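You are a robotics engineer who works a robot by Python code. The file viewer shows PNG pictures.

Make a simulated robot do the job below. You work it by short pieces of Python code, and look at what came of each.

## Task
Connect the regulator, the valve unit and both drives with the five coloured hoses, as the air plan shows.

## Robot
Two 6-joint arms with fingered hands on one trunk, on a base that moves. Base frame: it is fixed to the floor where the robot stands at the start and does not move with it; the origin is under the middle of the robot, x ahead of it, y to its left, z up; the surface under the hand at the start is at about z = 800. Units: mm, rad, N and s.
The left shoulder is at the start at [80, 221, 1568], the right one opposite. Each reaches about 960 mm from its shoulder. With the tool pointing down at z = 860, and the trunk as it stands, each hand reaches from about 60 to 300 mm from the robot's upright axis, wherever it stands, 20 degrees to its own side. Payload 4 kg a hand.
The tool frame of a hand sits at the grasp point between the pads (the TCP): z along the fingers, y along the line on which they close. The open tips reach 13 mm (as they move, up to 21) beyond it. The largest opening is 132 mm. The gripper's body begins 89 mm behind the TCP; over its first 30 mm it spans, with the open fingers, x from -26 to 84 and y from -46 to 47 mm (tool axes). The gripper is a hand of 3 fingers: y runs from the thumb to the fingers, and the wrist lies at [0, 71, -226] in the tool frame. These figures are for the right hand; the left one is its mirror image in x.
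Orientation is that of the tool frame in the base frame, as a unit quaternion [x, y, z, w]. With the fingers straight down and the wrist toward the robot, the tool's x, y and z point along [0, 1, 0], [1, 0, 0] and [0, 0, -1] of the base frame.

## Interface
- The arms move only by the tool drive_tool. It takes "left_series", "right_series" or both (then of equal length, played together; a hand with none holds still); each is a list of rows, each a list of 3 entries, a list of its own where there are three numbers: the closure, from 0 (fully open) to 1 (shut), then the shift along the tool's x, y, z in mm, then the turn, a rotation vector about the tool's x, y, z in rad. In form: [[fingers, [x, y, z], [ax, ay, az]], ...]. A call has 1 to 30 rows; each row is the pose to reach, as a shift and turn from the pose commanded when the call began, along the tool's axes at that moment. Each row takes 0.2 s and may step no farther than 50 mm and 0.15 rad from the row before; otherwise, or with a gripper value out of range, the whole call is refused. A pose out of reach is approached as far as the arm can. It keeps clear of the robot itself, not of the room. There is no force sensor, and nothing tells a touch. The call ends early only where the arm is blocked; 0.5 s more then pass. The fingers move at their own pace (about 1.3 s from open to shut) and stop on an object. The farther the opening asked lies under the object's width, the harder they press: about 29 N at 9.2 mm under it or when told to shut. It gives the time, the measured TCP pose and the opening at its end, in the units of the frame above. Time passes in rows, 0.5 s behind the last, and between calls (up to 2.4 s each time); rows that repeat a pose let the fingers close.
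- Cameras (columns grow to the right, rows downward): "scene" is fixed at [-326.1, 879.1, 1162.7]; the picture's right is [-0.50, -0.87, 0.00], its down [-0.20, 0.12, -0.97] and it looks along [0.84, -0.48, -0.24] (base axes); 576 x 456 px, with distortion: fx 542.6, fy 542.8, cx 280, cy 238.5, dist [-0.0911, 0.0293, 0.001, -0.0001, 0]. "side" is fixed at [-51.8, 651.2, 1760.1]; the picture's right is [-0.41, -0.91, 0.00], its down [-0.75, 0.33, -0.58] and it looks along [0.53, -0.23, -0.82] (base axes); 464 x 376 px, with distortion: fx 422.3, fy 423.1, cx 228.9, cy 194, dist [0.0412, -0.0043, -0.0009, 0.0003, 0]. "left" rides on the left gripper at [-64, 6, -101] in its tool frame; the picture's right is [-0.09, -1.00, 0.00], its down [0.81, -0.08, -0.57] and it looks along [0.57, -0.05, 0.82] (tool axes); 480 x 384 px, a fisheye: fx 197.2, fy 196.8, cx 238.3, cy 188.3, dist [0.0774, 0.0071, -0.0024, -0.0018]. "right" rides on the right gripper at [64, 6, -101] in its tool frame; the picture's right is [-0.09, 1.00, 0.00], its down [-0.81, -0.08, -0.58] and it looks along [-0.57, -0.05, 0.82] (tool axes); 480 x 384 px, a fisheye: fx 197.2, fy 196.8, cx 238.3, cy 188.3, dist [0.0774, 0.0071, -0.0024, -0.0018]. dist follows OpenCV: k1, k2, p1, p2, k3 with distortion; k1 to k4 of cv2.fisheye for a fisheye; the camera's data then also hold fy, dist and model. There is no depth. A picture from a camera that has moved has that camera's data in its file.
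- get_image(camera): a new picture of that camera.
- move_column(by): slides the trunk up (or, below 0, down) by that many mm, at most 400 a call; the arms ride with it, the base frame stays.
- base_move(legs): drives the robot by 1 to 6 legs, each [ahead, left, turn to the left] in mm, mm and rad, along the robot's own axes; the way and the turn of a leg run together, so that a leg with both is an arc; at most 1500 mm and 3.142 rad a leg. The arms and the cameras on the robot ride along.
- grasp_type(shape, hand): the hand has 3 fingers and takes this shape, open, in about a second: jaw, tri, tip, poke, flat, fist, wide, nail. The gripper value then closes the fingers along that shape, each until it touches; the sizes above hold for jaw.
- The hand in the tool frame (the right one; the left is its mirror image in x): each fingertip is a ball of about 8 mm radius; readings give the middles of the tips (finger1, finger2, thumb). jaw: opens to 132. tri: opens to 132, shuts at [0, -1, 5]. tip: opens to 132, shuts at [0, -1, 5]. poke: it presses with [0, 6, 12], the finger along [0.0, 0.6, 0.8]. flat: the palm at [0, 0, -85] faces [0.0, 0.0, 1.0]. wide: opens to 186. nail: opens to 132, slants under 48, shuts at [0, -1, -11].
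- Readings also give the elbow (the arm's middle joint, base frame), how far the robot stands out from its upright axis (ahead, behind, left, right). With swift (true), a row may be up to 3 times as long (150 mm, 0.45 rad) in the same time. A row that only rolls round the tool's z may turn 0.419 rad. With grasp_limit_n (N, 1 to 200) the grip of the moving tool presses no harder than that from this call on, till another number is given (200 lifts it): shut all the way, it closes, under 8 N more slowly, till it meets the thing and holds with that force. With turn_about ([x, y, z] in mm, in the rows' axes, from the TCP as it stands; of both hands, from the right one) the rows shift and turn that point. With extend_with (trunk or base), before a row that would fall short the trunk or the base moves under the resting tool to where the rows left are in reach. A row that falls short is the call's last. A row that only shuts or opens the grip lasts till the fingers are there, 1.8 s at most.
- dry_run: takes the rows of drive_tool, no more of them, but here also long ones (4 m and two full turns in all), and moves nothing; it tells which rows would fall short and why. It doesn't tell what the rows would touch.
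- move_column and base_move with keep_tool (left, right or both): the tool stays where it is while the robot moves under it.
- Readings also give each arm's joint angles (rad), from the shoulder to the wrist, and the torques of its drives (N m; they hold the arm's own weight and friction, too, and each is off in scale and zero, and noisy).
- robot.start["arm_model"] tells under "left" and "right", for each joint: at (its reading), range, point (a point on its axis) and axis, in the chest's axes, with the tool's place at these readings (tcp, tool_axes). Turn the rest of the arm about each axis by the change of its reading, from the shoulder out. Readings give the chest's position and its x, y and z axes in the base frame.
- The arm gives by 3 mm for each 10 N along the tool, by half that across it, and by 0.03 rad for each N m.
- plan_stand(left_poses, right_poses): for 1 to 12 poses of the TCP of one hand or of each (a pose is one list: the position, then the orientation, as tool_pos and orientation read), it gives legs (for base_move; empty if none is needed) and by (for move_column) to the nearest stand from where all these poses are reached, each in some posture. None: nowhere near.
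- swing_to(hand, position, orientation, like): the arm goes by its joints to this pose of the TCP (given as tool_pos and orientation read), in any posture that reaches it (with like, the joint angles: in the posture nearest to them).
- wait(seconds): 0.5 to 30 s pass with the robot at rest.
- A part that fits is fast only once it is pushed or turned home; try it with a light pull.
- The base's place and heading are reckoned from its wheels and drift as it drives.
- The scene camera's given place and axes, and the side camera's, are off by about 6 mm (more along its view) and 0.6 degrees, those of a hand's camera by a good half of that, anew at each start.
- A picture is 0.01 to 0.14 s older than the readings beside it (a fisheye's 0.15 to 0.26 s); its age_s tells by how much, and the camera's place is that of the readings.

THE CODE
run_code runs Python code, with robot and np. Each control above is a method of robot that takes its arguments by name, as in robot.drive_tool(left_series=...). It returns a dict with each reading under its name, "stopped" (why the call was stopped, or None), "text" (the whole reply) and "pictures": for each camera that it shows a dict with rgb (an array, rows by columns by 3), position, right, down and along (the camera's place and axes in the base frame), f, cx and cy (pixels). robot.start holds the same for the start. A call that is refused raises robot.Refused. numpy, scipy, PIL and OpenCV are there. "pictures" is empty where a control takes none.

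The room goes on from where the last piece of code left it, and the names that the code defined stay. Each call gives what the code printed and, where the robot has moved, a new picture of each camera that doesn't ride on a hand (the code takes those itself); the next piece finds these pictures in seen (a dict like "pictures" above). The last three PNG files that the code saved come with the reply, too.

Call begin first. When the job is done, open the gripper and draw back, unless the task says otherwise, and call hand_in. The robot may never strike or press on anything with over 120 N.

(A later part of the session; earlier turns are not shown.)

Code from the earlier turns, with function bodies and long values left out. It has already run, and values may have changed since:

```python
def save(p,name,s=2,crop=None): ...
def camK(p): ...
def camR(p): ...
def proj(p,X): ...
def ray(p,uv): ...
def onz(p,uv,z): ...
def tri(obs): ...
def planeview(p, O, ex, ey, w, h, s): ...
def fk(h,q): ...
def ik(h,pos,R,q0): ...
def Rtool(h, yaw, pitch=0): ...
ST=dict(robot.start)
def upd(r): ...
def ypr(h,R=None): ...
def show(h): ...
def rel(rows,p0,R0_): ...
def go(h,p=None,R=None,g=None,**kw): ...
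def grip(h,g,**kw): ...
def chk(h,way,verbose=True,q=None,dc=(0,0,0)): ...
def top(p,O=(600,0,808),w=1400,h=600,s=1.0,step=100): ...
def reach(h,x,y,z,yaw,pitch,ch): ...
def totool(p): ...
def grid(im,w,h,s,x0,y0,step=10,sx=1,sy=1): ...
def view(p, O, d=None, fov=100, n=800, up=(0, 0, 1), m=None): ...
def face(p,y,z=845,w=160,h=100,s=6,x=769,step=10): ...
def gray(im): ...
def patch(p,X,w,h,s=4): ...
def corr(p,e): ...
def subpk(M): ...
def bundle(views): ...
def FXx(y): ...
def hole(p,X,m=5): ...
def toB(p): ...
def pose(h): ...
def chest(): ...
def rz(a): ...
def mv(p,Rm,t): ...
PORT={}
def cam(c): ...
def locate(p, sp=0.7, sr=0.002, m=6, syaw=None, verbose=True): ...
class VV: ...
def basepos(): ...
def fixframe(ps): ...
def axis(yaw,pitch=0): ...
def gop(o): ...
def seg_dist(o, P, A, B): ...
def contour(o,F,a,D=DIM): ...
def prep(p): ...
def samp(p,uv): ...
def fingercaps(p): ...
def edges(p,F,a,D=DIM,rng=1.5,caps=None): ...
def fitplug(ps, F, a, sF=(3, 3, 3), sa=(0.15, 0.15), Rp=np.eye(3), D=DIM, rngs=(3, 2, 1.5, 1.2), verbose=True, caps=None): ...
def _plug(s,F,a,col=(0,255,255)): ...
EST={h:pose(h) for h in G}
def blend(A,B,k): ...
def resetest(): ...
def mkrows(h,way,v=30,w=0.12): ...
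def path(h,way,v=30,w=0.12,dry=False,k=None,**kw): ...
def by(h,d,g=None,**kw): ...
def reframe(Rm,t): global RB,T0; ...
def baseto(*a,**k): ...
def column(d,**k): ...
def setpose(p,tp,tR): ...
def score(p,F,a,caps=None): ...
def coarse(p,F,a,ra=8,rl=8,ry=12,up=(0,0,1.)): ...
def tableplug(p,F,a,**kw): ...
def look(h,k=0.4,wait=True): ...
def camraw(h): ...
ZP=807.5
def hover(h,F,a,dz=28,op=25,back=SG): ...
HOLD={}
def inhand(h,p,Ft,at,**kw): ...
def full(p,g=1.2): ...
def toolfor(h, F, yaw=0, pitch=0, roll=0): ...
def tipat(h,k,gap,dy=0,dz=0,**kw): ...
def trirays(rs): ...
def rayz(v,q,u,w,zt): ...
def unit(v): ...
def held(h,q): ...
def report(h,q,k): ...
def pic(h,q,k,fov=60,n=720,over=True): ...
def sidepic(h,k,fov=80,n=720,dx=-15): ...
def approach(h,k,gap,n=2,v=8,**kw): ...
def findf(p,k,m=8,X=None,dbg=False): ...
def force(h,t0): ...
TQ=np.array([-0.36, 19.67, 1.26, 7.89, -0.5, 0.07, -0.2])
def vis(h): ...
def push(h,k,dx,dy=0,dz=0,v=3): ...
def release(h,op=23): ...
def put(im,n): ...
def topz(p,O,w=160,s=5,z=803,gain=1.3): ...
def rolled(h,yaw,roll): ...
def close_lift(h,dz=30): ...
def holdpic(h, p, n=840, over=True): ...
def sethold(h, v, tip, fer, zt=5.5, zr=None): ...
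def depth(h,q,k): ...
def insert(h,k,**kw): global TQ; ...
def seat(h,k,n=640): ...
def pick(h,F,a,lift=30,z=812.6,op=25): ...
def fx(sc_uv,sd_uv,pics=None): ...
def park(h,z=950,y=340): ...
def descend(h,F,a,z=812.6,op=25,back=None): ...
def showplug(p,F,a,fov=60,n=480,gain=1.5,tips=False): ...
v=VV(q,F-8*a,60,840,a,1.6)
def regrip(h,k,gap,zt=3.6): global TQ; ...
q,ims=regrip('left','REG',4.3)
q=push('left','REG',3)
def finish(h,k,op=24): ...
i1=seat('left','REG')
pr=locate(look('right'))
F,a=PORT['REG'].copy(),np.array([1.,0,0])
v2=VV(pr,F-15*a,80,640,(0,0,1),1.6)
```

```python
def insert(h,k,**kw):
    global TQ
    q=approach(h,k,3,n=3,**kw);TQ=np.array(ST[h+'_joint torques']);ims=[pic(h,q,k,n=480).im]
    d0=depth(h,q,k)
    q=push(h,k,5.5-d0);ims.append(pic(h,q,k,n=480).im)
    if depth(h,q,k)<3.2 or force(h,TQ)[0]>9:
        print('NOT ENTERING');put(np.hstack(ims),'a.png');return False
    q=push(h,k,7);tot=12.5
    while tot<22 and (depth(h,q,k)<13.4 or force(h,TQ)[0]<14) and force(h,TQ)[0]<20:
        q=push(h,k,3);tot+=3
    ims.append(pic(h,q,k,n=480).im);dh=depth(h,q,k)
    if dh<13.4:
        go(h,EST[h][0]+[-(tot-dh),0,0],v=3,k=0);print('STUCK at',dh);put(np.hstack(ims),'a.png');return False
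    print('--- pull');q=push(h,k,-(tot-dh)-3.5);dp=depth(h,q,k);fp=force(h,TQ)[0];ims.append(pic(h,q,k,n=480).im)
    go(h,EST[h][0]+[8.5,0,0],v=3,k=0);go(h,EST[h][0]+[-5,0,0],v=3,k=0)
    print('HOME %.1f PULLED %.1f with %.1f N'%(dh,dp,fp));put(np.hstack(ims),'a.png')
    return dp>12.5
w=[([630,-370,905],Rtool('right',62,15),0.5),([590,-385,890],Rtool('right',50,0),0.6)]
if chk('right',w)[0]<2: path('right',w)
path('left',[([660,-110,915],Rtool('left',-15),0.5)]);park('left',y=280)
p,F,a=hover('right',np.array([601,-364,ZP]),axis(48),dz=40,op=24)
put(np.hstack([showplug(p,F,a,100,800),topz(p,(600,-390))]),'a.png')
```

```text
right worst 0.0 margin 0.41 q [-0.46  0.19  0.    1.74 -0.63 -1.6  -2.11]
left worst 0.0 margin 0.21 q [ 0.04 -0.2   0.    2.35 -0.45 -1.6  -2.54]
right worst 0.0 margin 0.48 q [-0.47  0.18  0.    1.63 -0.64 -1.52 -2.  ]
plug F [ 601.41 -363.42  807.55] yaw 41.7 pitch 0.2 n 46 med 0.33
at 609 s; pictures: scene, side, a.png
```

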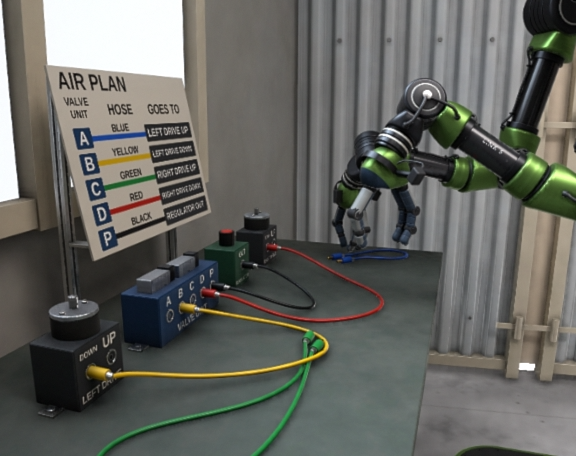

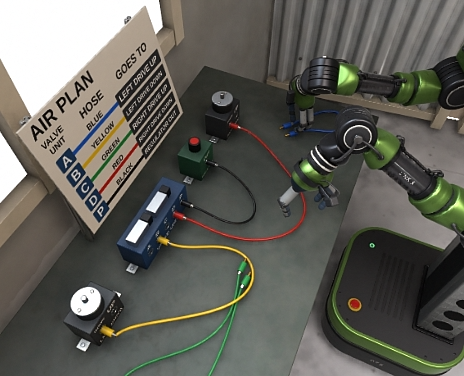

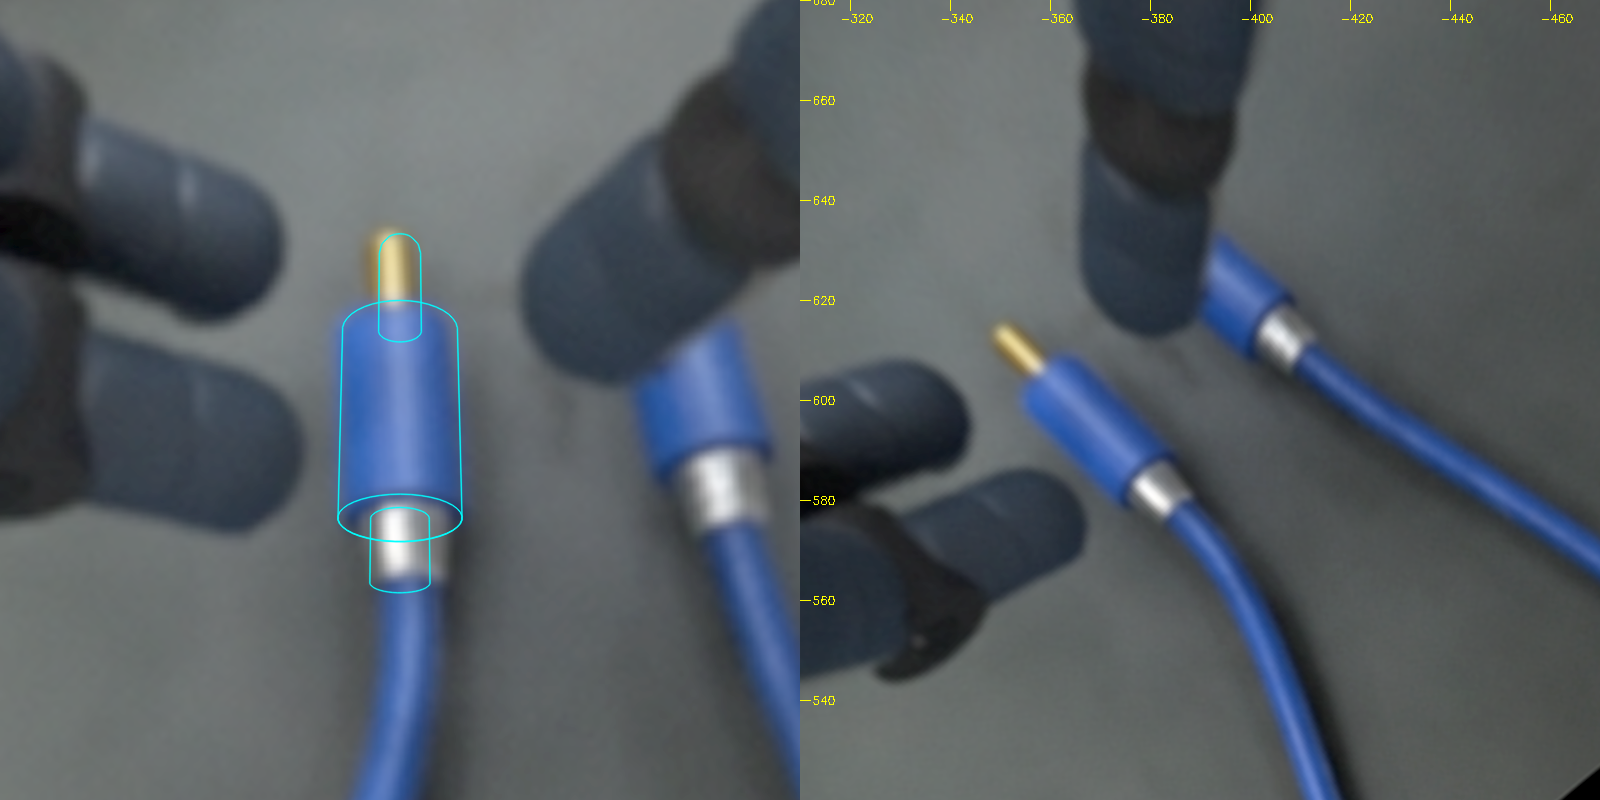

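```python
FIXYAW=[False]
def tableplug(p,F,a,**kw):
    F=np.array(F,float)
    if FIXYAW[0]: kw['ry']=0
    F,a=coarse(p,F,a,**kw)
    return fitplug([p],F,a,sF=(3,3,0.05),sa=(0.002 if FIXYAW[0] else 0.1,0.005),rngs=(1.5,1.2,1.2))
FIXYAW[0]=True
v=pick('right',np.array([601,-363,ZP]),axis(45),lift=30,op=23,z=812.3)
FIXYAW[0]=False
chk('right',[([580,-400,1000],Rtool('right',55,5),None),([590,-410,1150],Rtool('right',55,25),None)])
```

```text
right worst 0.0 margin 0.49 q [-0.48  0.18  0.    1.57 -0.66 -1.52 -1.93]
plug F [ 601.14 -361.95  807.48] yaw 45.0 pitch -0.1 n 45 med 0.19
plug F [ 600.   -362.59  807.29] yaw 45.0 pitch -0.7 n 43 med 0.17
right t 612.1 pos [ 585.37 -374.86  814.8 ] ypr [44.91  0.32 -1.85] open 24.0 q [-0.5   0.16  0.    1.53 -0.7  -1.47 -1.86]
in tool [-19.17  -0.22   6.49] [-1.    0.    0.02] tips [[12.4, 19.3, 5.1], [-11.8, 18.8, 5.0], [-0.6, -21.0, 3.9]]
plug F [ 600.04 -362.62  807.24] yaw 45.0 pitch -0.2 n 42 med 0.19
in tool [-19.6    0.45   7.28]
open 12.3 tips [[12.4, 11.5, 3.6], [-12.1, 11.5, 3.6], [-0.9, -11.5, 2.2]]
right worst 0.0 margin 0.07 q [-0.25  0.38  0.    2.33 -0.3  -1.93 -2.34]
at 616 s; pictures: scene, side, a.png
```

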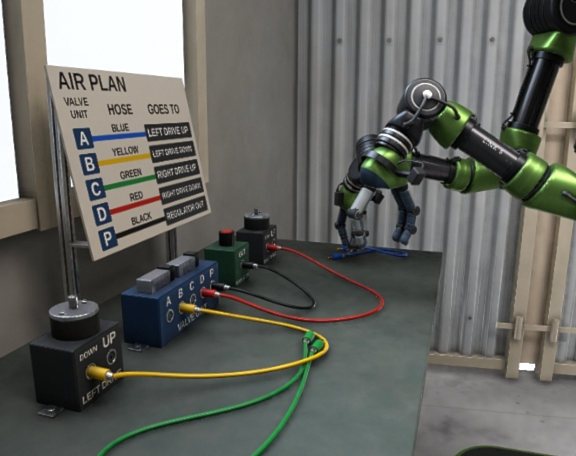

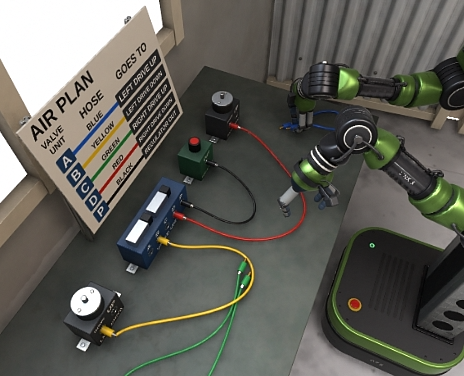

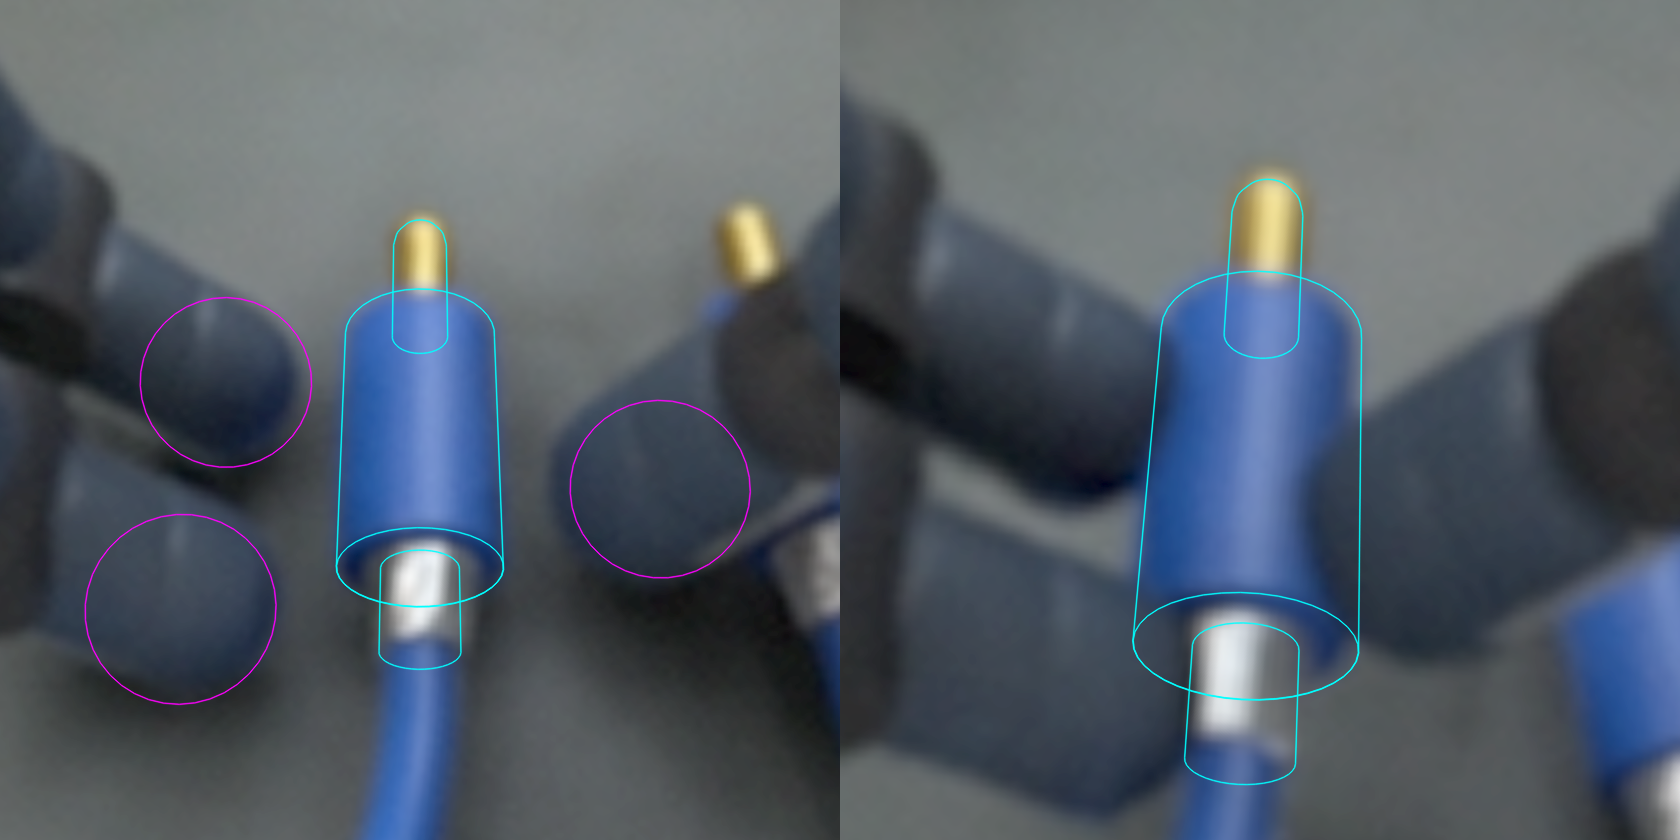

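```python
sethold('right',v,(1268-840,172),(1240-840,738),5.7)
w=[([580,-400,1000],Rtool('right',55,5),None),([590,-400,1140],Rtool('right',55,25),None)]
if chk('right',w)[0]<2: path('right',w,v=18)
column(170);p=look('right');show('right');put(np.hstack([holdpic('right',p,768).im,full(p)]),'a.png')
```

```text
hold [-20.7   -0.17   5.7 ] [-0.999, -0.044, -0.0] length 49.6
right worst 0.0 margin 0.1 q [-0.28  0.36  0.    2.32 -0.31 -1.9  -2.32]
chest [  65.35 -311.07 1569.2 ]
right t 623.3 pos [ 590.55 -400.83 1307.9 ] ypr [54.78 24.78  0.26] open 12.3 q [-0.28  0.34  0.    2.34 -0.32 -1.9  -2.32]
at 623 s; pictures: scene, side, a.png
```

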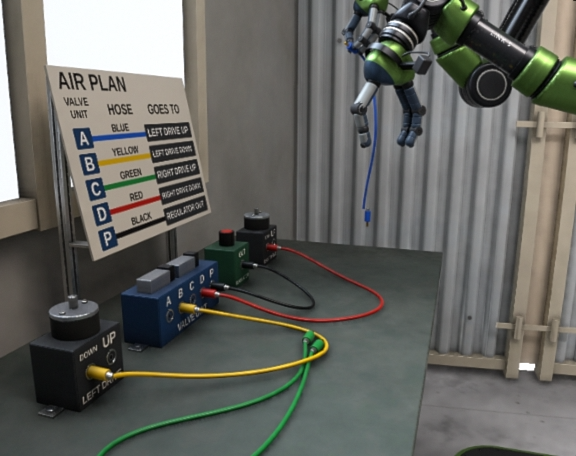

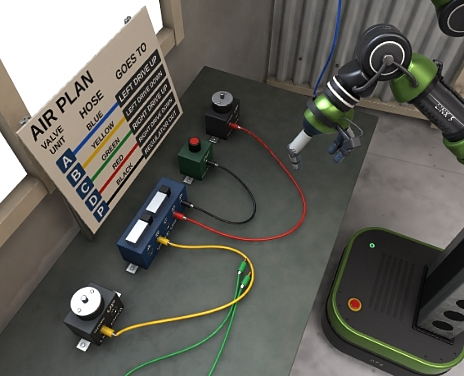

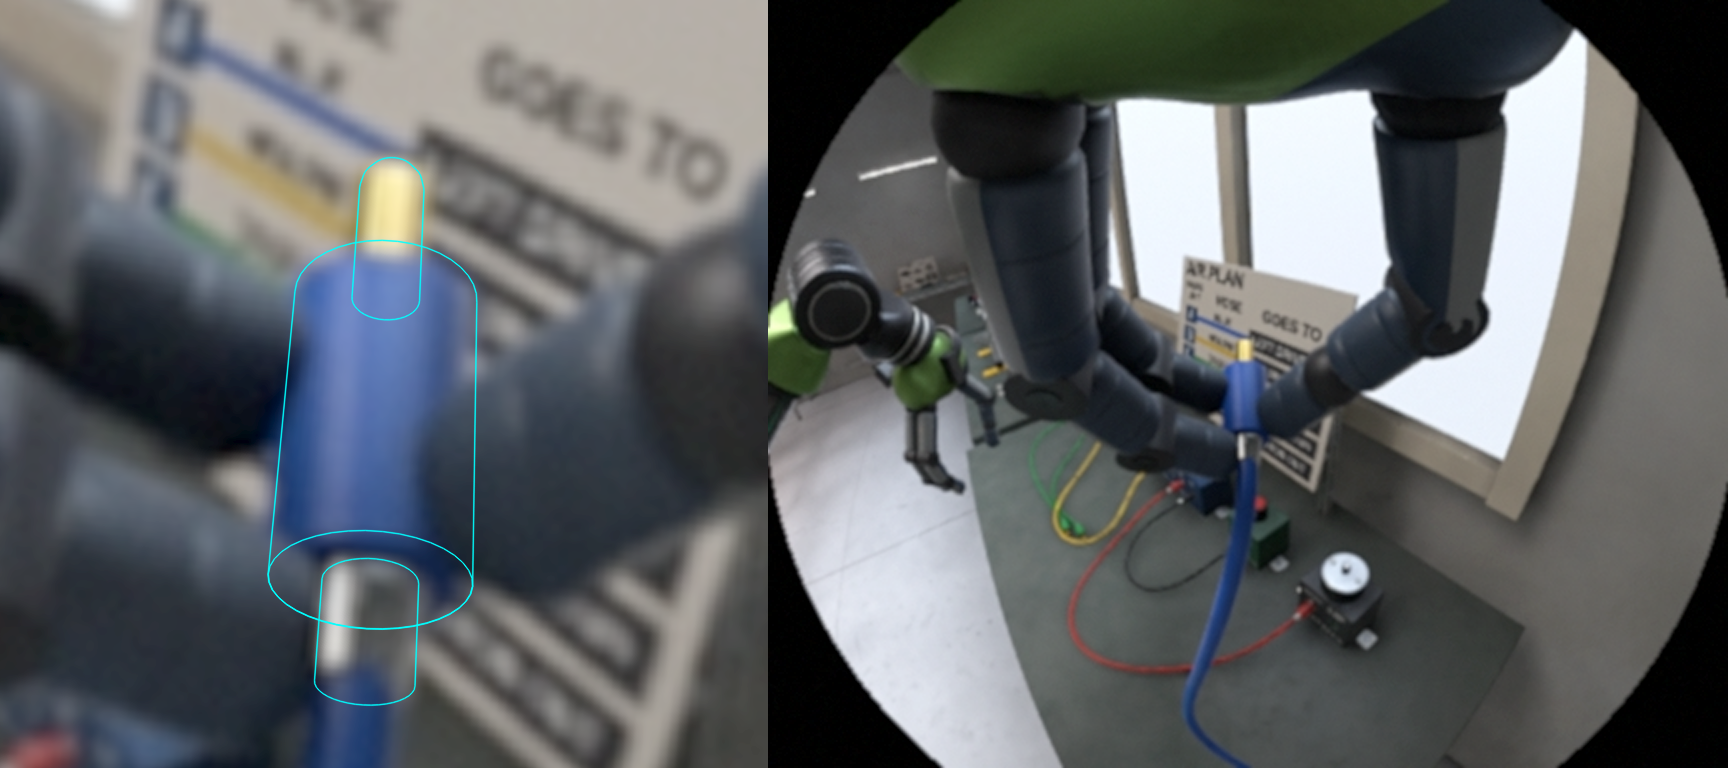

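```python
Xb,e=fx((366,217),(311,101));print(Xb,e,Xb-EST['right'][0])
for y in(0,300): baseto(60,y)
w=[([670,205,1290],Rtool('right',45,25),None)]
if chk('right',w)[0]<2: path('right',w,v=12)
upd(robot.wait(seconds=2));p=look('right');show('right');put(np.hstack([holdpic('right',p,768).im,full(p)]),'a.png')
```

```text
[ 565.89 -425.99  898.25] [array([-1.8, -0.1]), array([1.5, 0.3])] [ -24.05  -25.42 -409.02]
base (array([59.18, -1.23]), np.float64(-0.0013553078080908998)) 627.9
base (array([ 57.71, 297.63]), np.float64(0.0016446921919091029)) 630.7
right worst 0.0 margin 0.17 q [-0.26  0.45  0.    2.04 -0.41 -1.77 -2.17]
right t 635.6 pos [ 669.75  203.18 1291.2 ] ypr [45.07 25.25  0.25] open 12.2 q [-0.26  0.44  0.    2.07 -0.41 -1.77 -2.17]
at 636 s; pictures: scene, side, a.png
```

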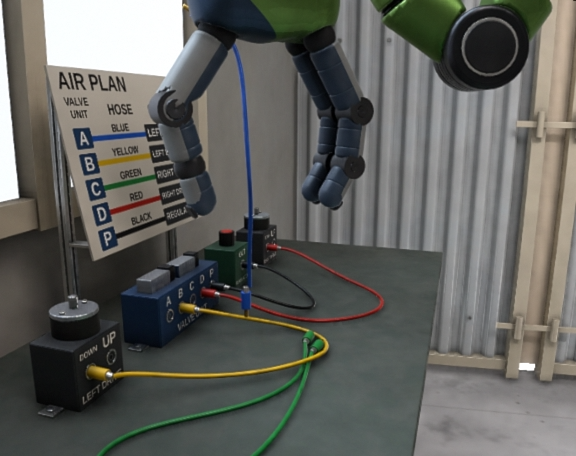

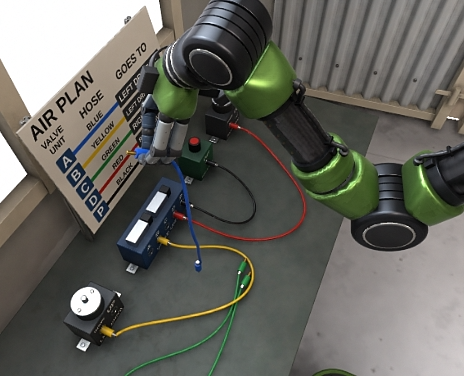

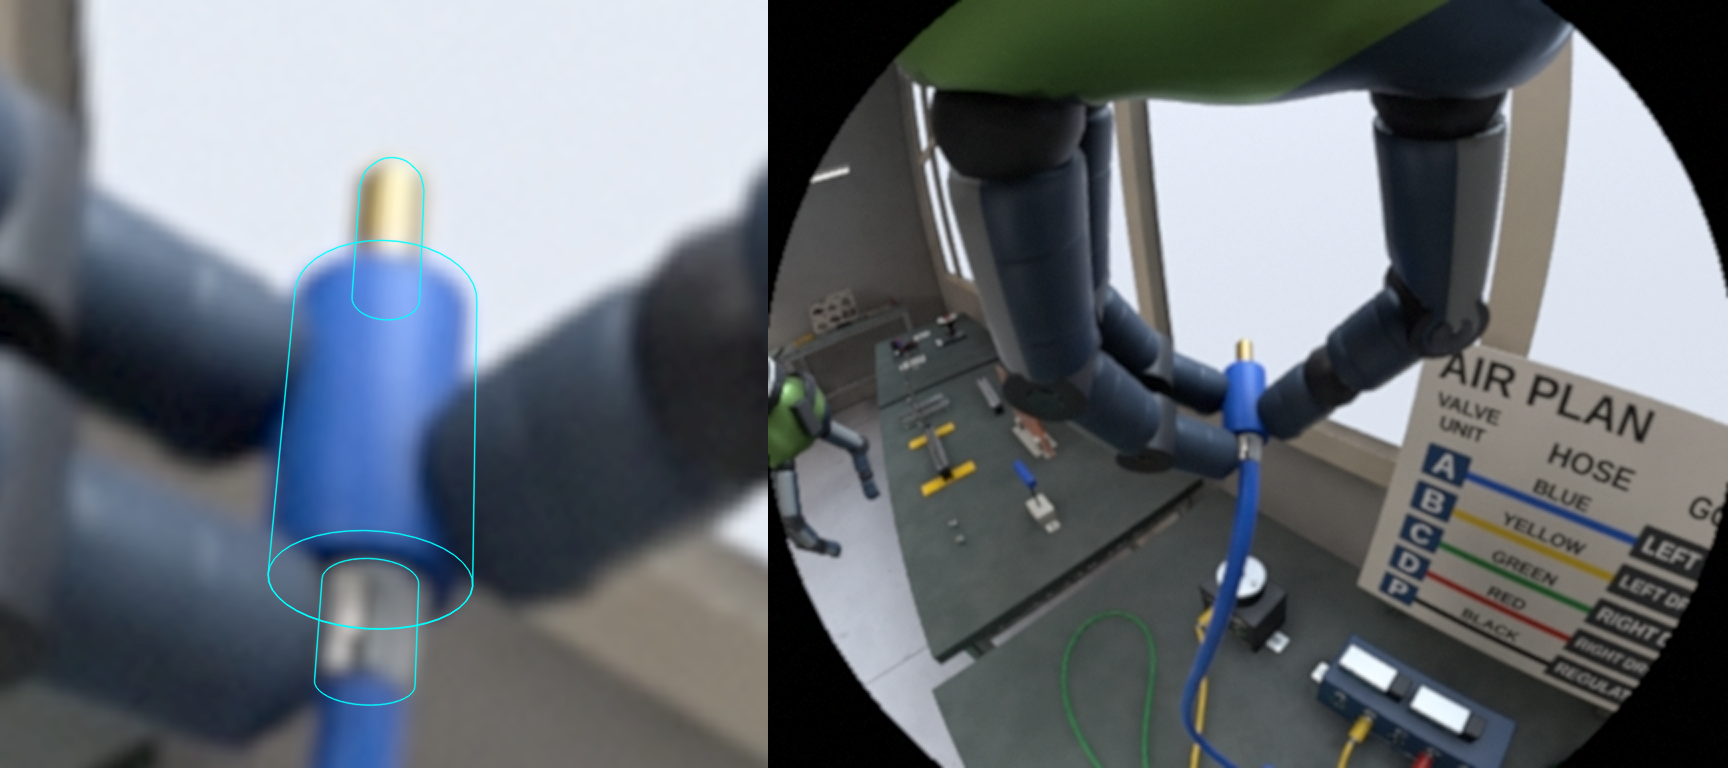

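```python
Xb,e=fx((246,300),(198,266));off=Xb-EST['right'][0];print(Xb,off)
baseto(60,450,keep_tool='right');show('right')
h0=np.array([690,210,0])-off*[1,1,0];zt=800+25-off[2]
w=[(h0+[0,0,1290],Rtool('right',35,25),None)]
if chk('right',w)[0]<2: path('right',w,v=10)
upd(robot.wait(seconds=1.5))
w=[(h0+[-5,0,zt+3],Rtool('right',30,22),None),(h0+[-55,3,zt-35],Rtool('right',28,20),None),(h0+[-110,15,zt-115],Rtool('right',25,15),None)]
if chk('right',w)[0]<2: path('right',w,v=12)
p=look('right');show('right');put(np.hstack([holdpic('right',p,768).im,full(p)]),'a.png')
```

```text
[624.78 182.16 883.28] [ -44.8   -21.51 -407.6 ]
base (array([ 57.7 , 444.61]), np.float64(-0.0023553078080909007)) 641.9
right t 641.9 pos [ 668.74  200.62 1291.9 ] ypr [44.92 25.17  0.2 ] open 12.2 q [ 0.1   0.41  0.    2.12 -0.15 -1.73 -2.39]
right worst 0.0 margin 0.3 q [-0.03  0.54  0.    1.88 -0.37 -1.68 -2.18]
right worst 0.0 margin 0.35 q [-0.15  0.15  0.    1.94 -0.6  -1.62 -1.94]
right t 650.9 pos [ 625.61  248.21 1117.4 ] ypr [25.22 15.26  0.13] open 12.1 q [-0.15  0.13  0.    1.95 -0.59 -1.6  -1.93]
at 651 s; pictures: scene, side, a.png
```

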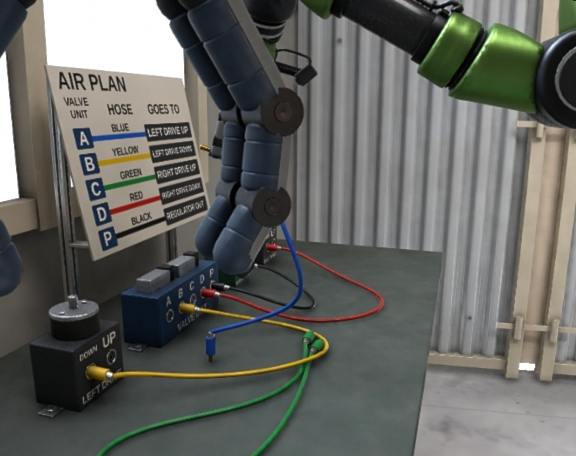

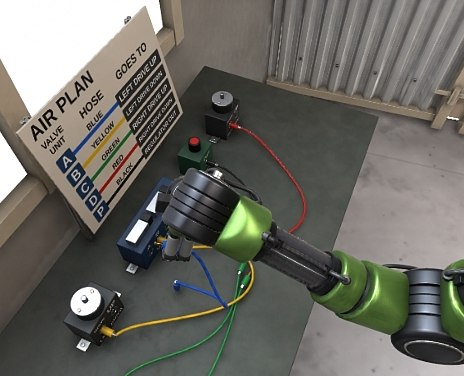

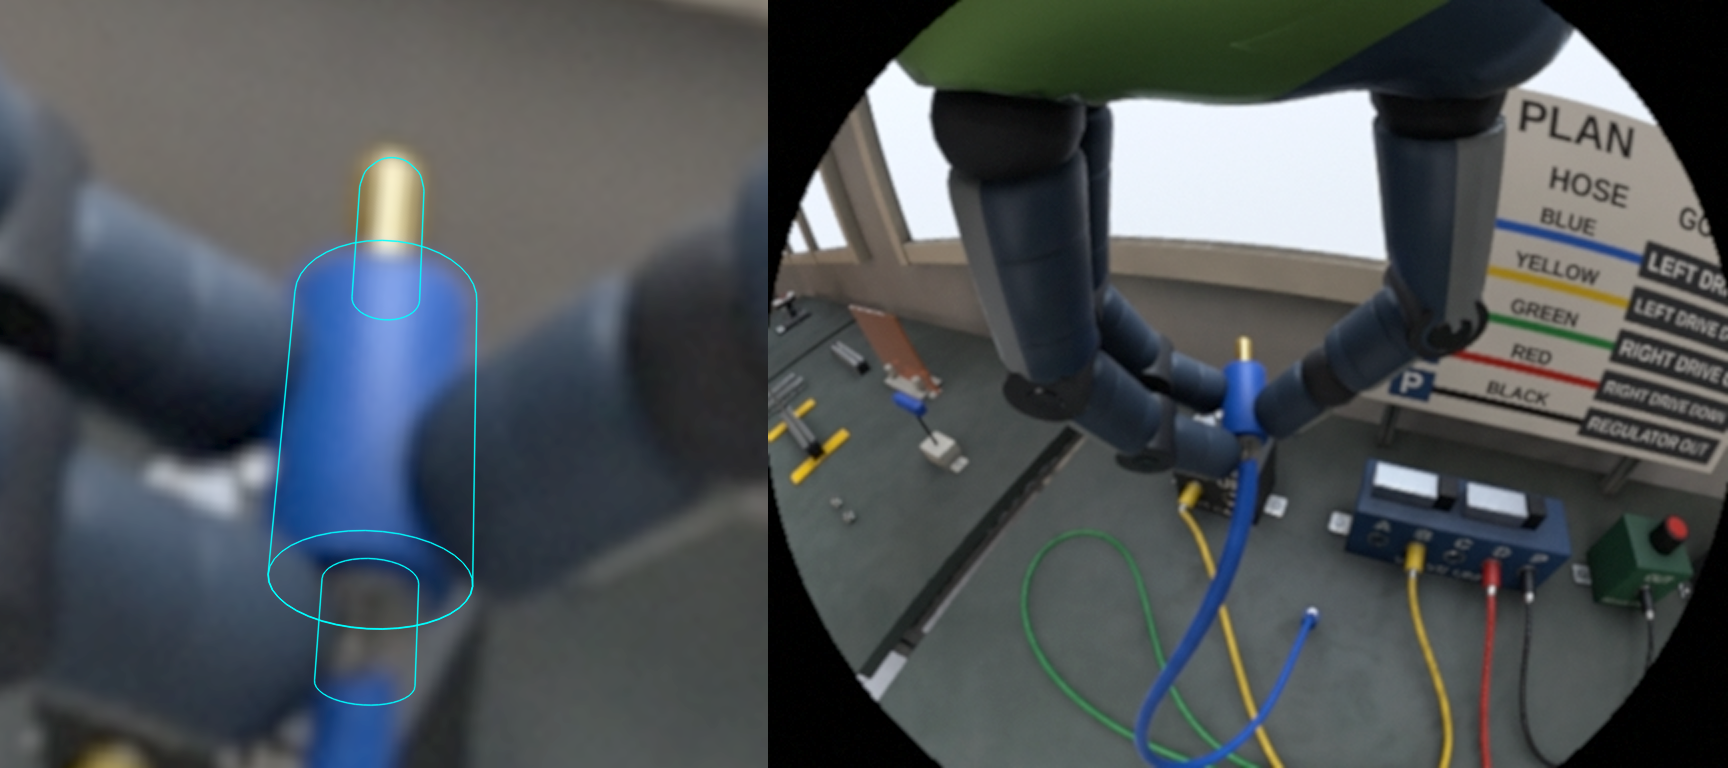

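```python
w=[([560,250,1105],Rtool('right',25,12),None),([510,260,1070],Rtool('right',25,8),None)]
if chk('right',w)[0]<2: path('right',w,v=10)
p=look('right');show('right');put(np.hstack([holdpic('right',p,768).im,full(p)]),'a.png')
```

```text
right worst 0.0 margin 0.31 q [-0.27 -0.1   0.    2.1  -0.67 -1.69 -1.88]
right t 654.8 pos [ 511.82  259.98 1070.1 ] ypr [24.8   7.79  0.05] open 12.1 q [-0.27 -0.11  0.    2.1  -0.67 -1.68 -1.87]
at 655 s; pictures: scene, side, a.png
```

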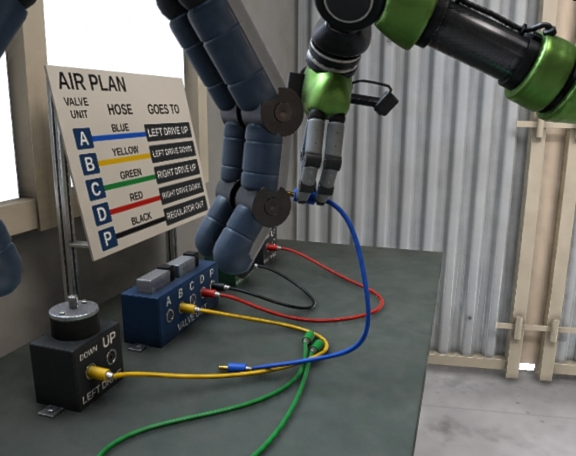

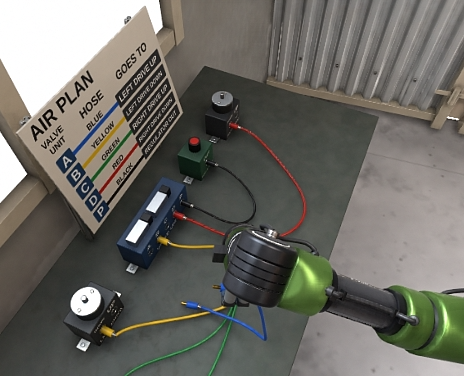

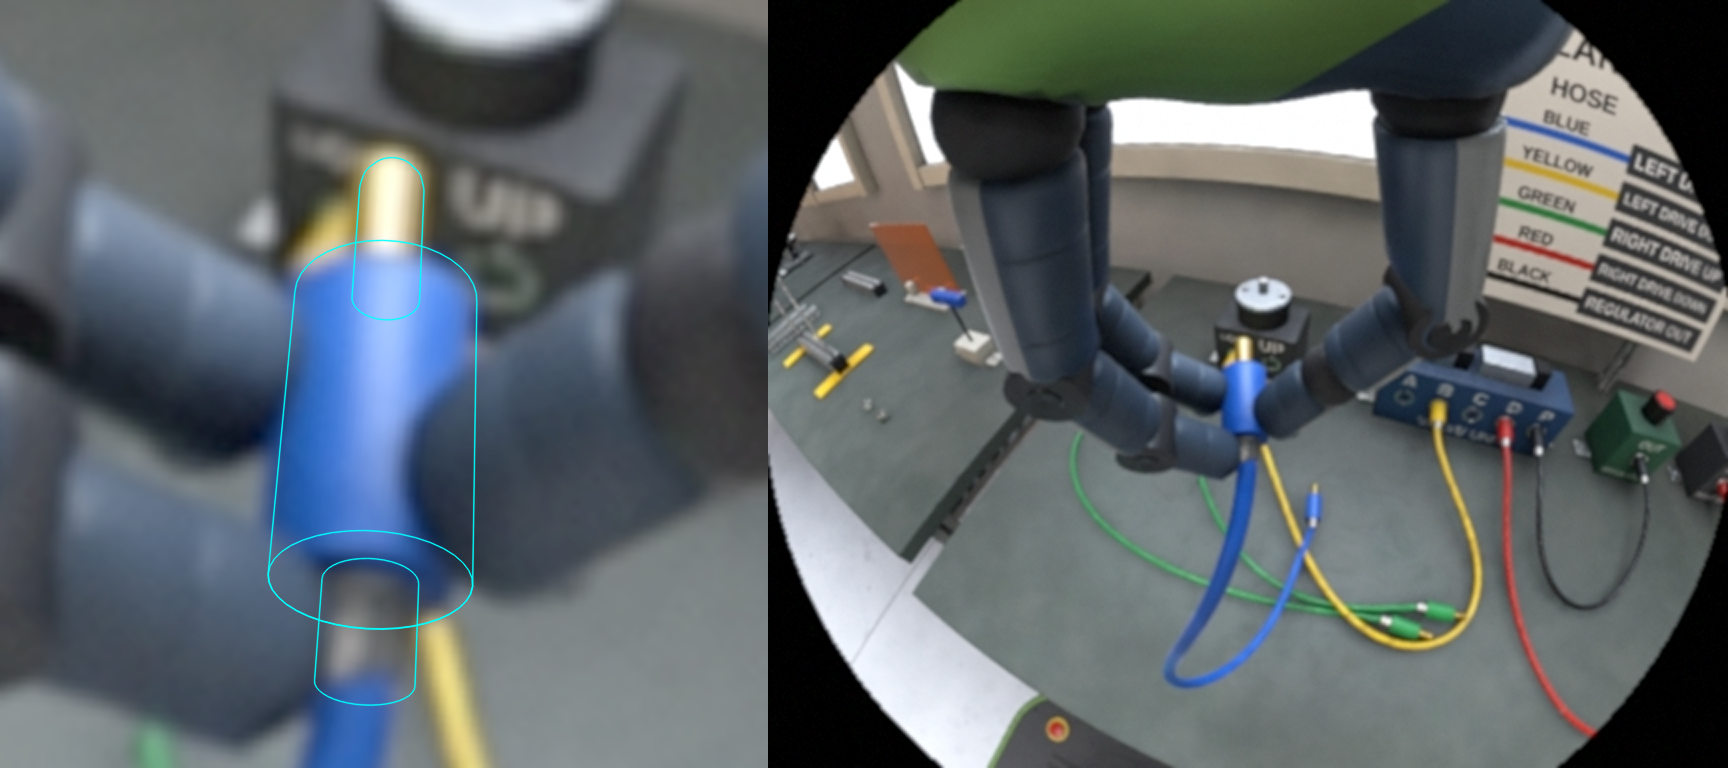

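```python
w=[([570,310,1075],Rtool('right',10,8),None)]
if chk('right',w)[0]<2: path('right',w,v=12)
column(-170)
w=[([660,331,875],Rtool('right',3,0),None)]
if chk('right',w)[0]<2: path('right',w,v=12)
upd(robot.wait(seconds=0.7));fixframe([cam('right')])
q=approach('right','LU',24,n=1,v=10)
v=holdpic('right',q);put(np.hstack([v.im,holdpic('right',q,over=False).im]),'a.png');put(full(q),'b.png')
```

```text
right worst 0.0 margin 0.11 q [-0.37  0.14  0.    1.84 -0.76 -1.9  -1.61]
chest [  60.83  446.27 1401.2 ]
right worst 0.0 margin 0.11 q [-0.33  0.48  0.    1.26 -0.71 -1.88 -1.47]
loc ['A', 'B', 'C', 'VAL', 'LDOWN', 'LUP', 'LDRIVE'] [ 3.35  0.51 -0.62] [-0.03 -0.01  0.2 ] rms 0.05
frame shift [ 3.03 -1.16] 0.1789704336410423 7
loc ['A', 'B', 'C', 'LUP'] [-0.84 -0.05 -0.35] [ 0.21  0.01 -0.12] rms 0.07
tip-port [-25.07   0.31  -0.31] yaw -0.2 pitch 0.1 open 12.0 tips [[11.7, 10.0, 3.6], [-12.3, 13.0, 5.3], [-0.7, -9.7, 0.8]]
at 665 s; pictures: scene, side, a.png, b.png
```

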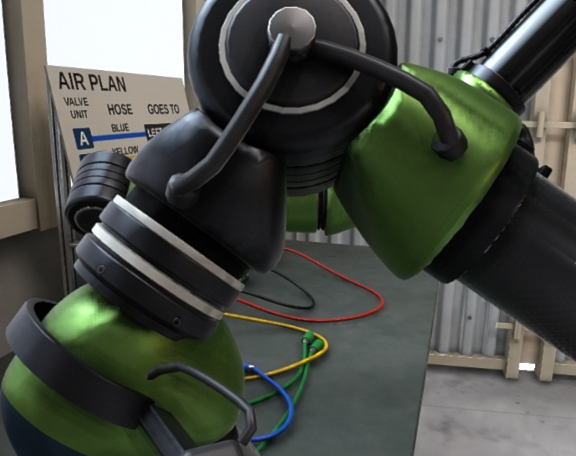

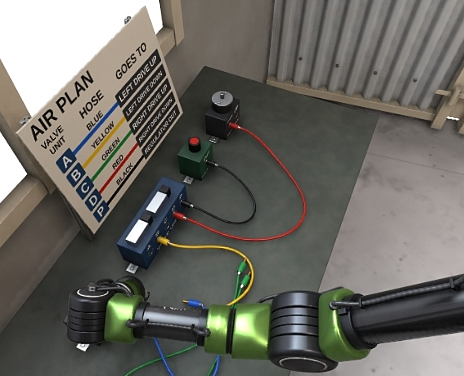

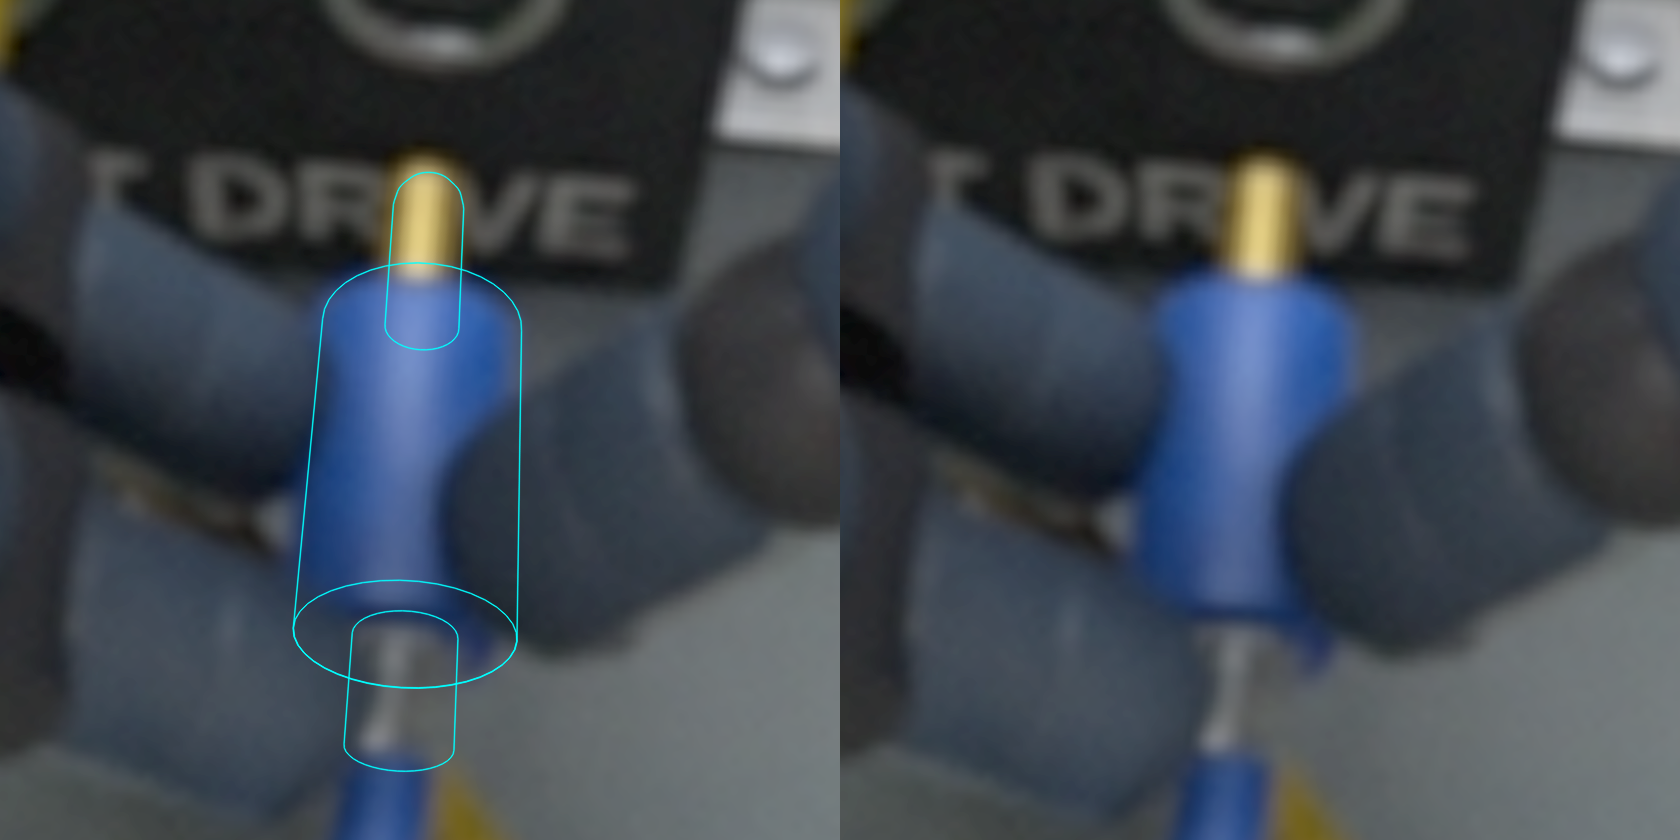

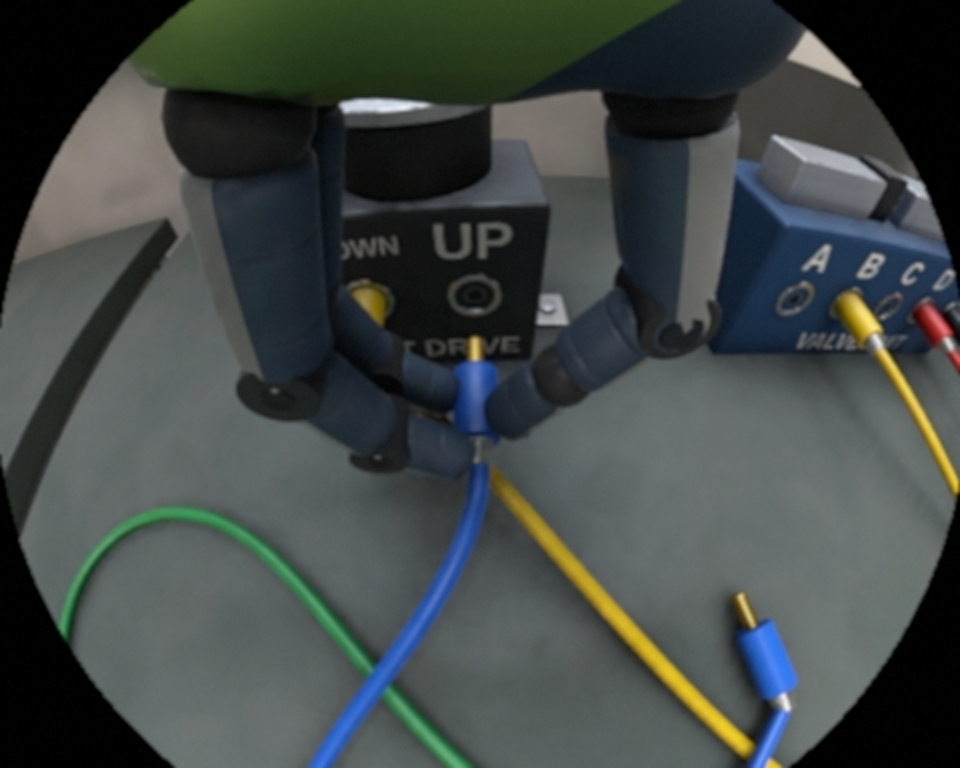

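```python
sethold('right',v,(422,155),(390,752),4.1,7.6);HOLD['right']=(HOLD['right'][0]+[0.5,0,0],HOLD['right'][1])
def enter(h,k):
    global TQ
    q=approach(h,k,3,n=3);TQ=np.array(ST[h+'_joint torques']);ims=[pic(h,q,k,n=640).im]
    q=push(h,k,5.5-depth(h,q,k));ims.append(pic(h,q,k,n=640).im)
    if depth(h,q,k)>3.2 and force(h,TQ)[0]<9:
        q=push(h,k,6);ims.append(pic(h,q,k,n=640).im)
    put(np.hstack(ims),'a.png');return q
q=enter('right','LU')
```

```text
hold [-21.04   0.38   4.98] [-0.996, -0.043, -0.074] length 50.1
loc ['A', 'LUP'] [ 0.82  0.19 -0.56] [-0.06  0.    0.09] rms 0.1
tip-port [-1.81 -0.1  -0.65] yaw 0.1 pitch 0.1 open 12.0 tips [[11.7, 10.0, 3.6], [-12.3, 13.0, 5.3], [-0.7, -9.7, 0.8]]
loc ['A', 'LUP'] [-1.24 -0.6  -0.22] [-0.01  0.01 -0.01] rms 0.01
tip-port [-3.84 -0.81  0.21] yaw -0.2 pitch 0.1 open 12.0 tips [[11.7, 10.0, 3.6], [-12.3, 13.0, 5.3], [-0.7, -9.7, 0.8]]
loc ['A', 'LUP'] [-0.16 -0.07 -0.29] [ 0.01  0.01 -0.01] rms 0.01
tip-port [-2.42  0.26 -0.01] yaw 0.0 pitch 0.0 open 12.0 tips [[11.7, 10.0, 3.6], [-12.3, 13.0, 5.3], [-0.7, -9.7, 0.8]]
loc ['A', 'LUP'] [-0.51 -0.22 -0.64] [-0.02  0.01  0.02] rms 0.03
tip-port [ 1.21  0.54 -1.16] yaw 0.1 pitch -0.6 open 12.0 tips [[11.7, 10.0, 3.6], [-12.3, 13.0, 5.3], [-0.7, -9.7, 0.8]]
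behind command [ 4.21 -0.25  0.76] reading [ 3.53 -1.52  0.03] force [10.78  0.01 -1.62]
at 670 s; pictures: scene, side, a.png
```

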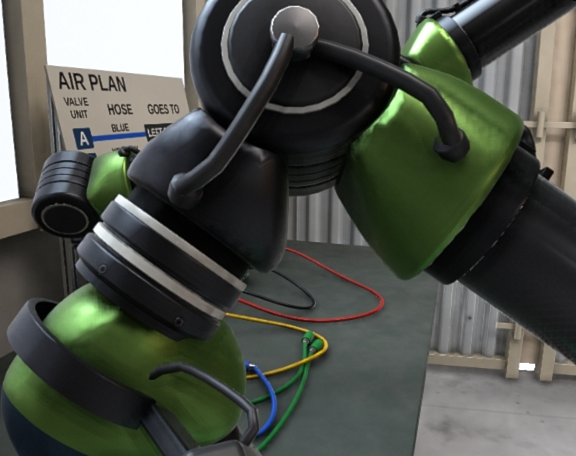

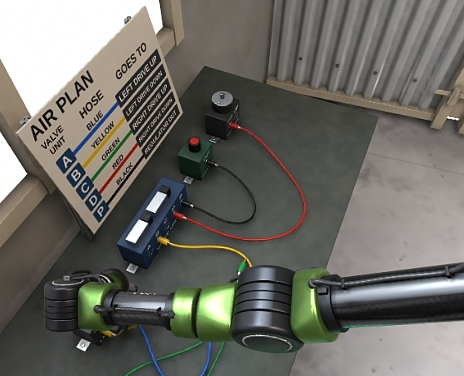

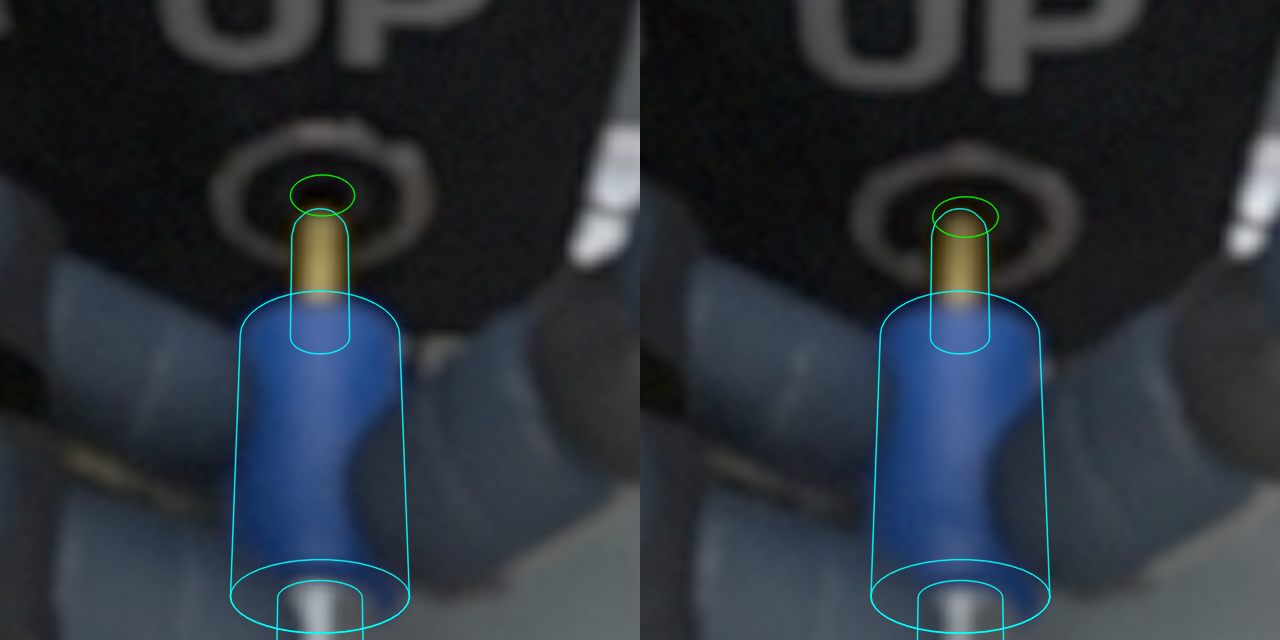

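```python
go('right',EST['right'][0]+[-10,0,0],v=4,k=0)
HOLD['right']=(HOLD['right'][0]+[-1.0,0.2,1.2],HOLD['right'][1])
q=enter('right','LU')
```

```text
loc ['A', 'LUP'] [-0.21  0.02 -0.39] [ 0.01  0.01 -0.01] rms 0.01
tip-port [-2.92  0.17 -0.66] yaw -0.0 pitch 0.0 open 0.3 tips [[12.0, -1.7, 3.3], [-12.5, 0.3, 3.7], [0.4, -0.5, -0.5]]
loc ['A', 'LUP'] [-1.49 -0.34 -1.2 ] [-0.02  0.02  0.02] rms 0.04
tip-port [-2.51  0.42  0.43] yaw -0.0 pitch 0.0 open 0.3 tips [[12.0, -1.7, 3.3], [-12.5, 0.3, 3.7], [0.4, -0.5, -0.5]]
loc ['A', 'LUP'] [-0.3  -0.11 -0.75] [ 0.02  0.01 -0.  ] rms 0.01
tip-port [-3.03  0.37 -0.56] yaw -0.0 pitch -0.0 open 0.3 tips [[12.0, -1.7, 3.3], [-12.5, 0.3, 3.7], [0.4, -0.5, -0.5]]
loc ['A', 'LUP'] [-0.42 -0.2  -0.15] [-0.01  0.01  0.  ] rms 0.01
tip-port [ 5.    0.09 -0.39] yaw -0.0 pitch -0.0 open 0.3 tips [[12.0, -1.7, 3.3], [-12.5, 0.3, 3.7], [0.4, -0.5, -0.5]]
behind command [ 0.5   0.29 -0.17] reading [ 0.09 -0.14 -0.73] force [-0.33  0.17  0.44]
loc ['A', 'LUP'] [-0.47 -0.39 -0.71] [-0.01  0.01  0.02] rms 0.03
tip-port [10.86 -0.1  -0.59] yaw 0.0 pitch -0.0 open 0.3 tips [[12.0, -1.7, 3.3], [-12.5, 0.3, 3.7], [0.4, -0.5, -0.5]]
behind command [0.63 0.49 0.02] reading [ 0.44  0.46 -1.13] force [-0.33 -0.27  0.85]
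at 678 s; pictures: scene, side, a.png
```

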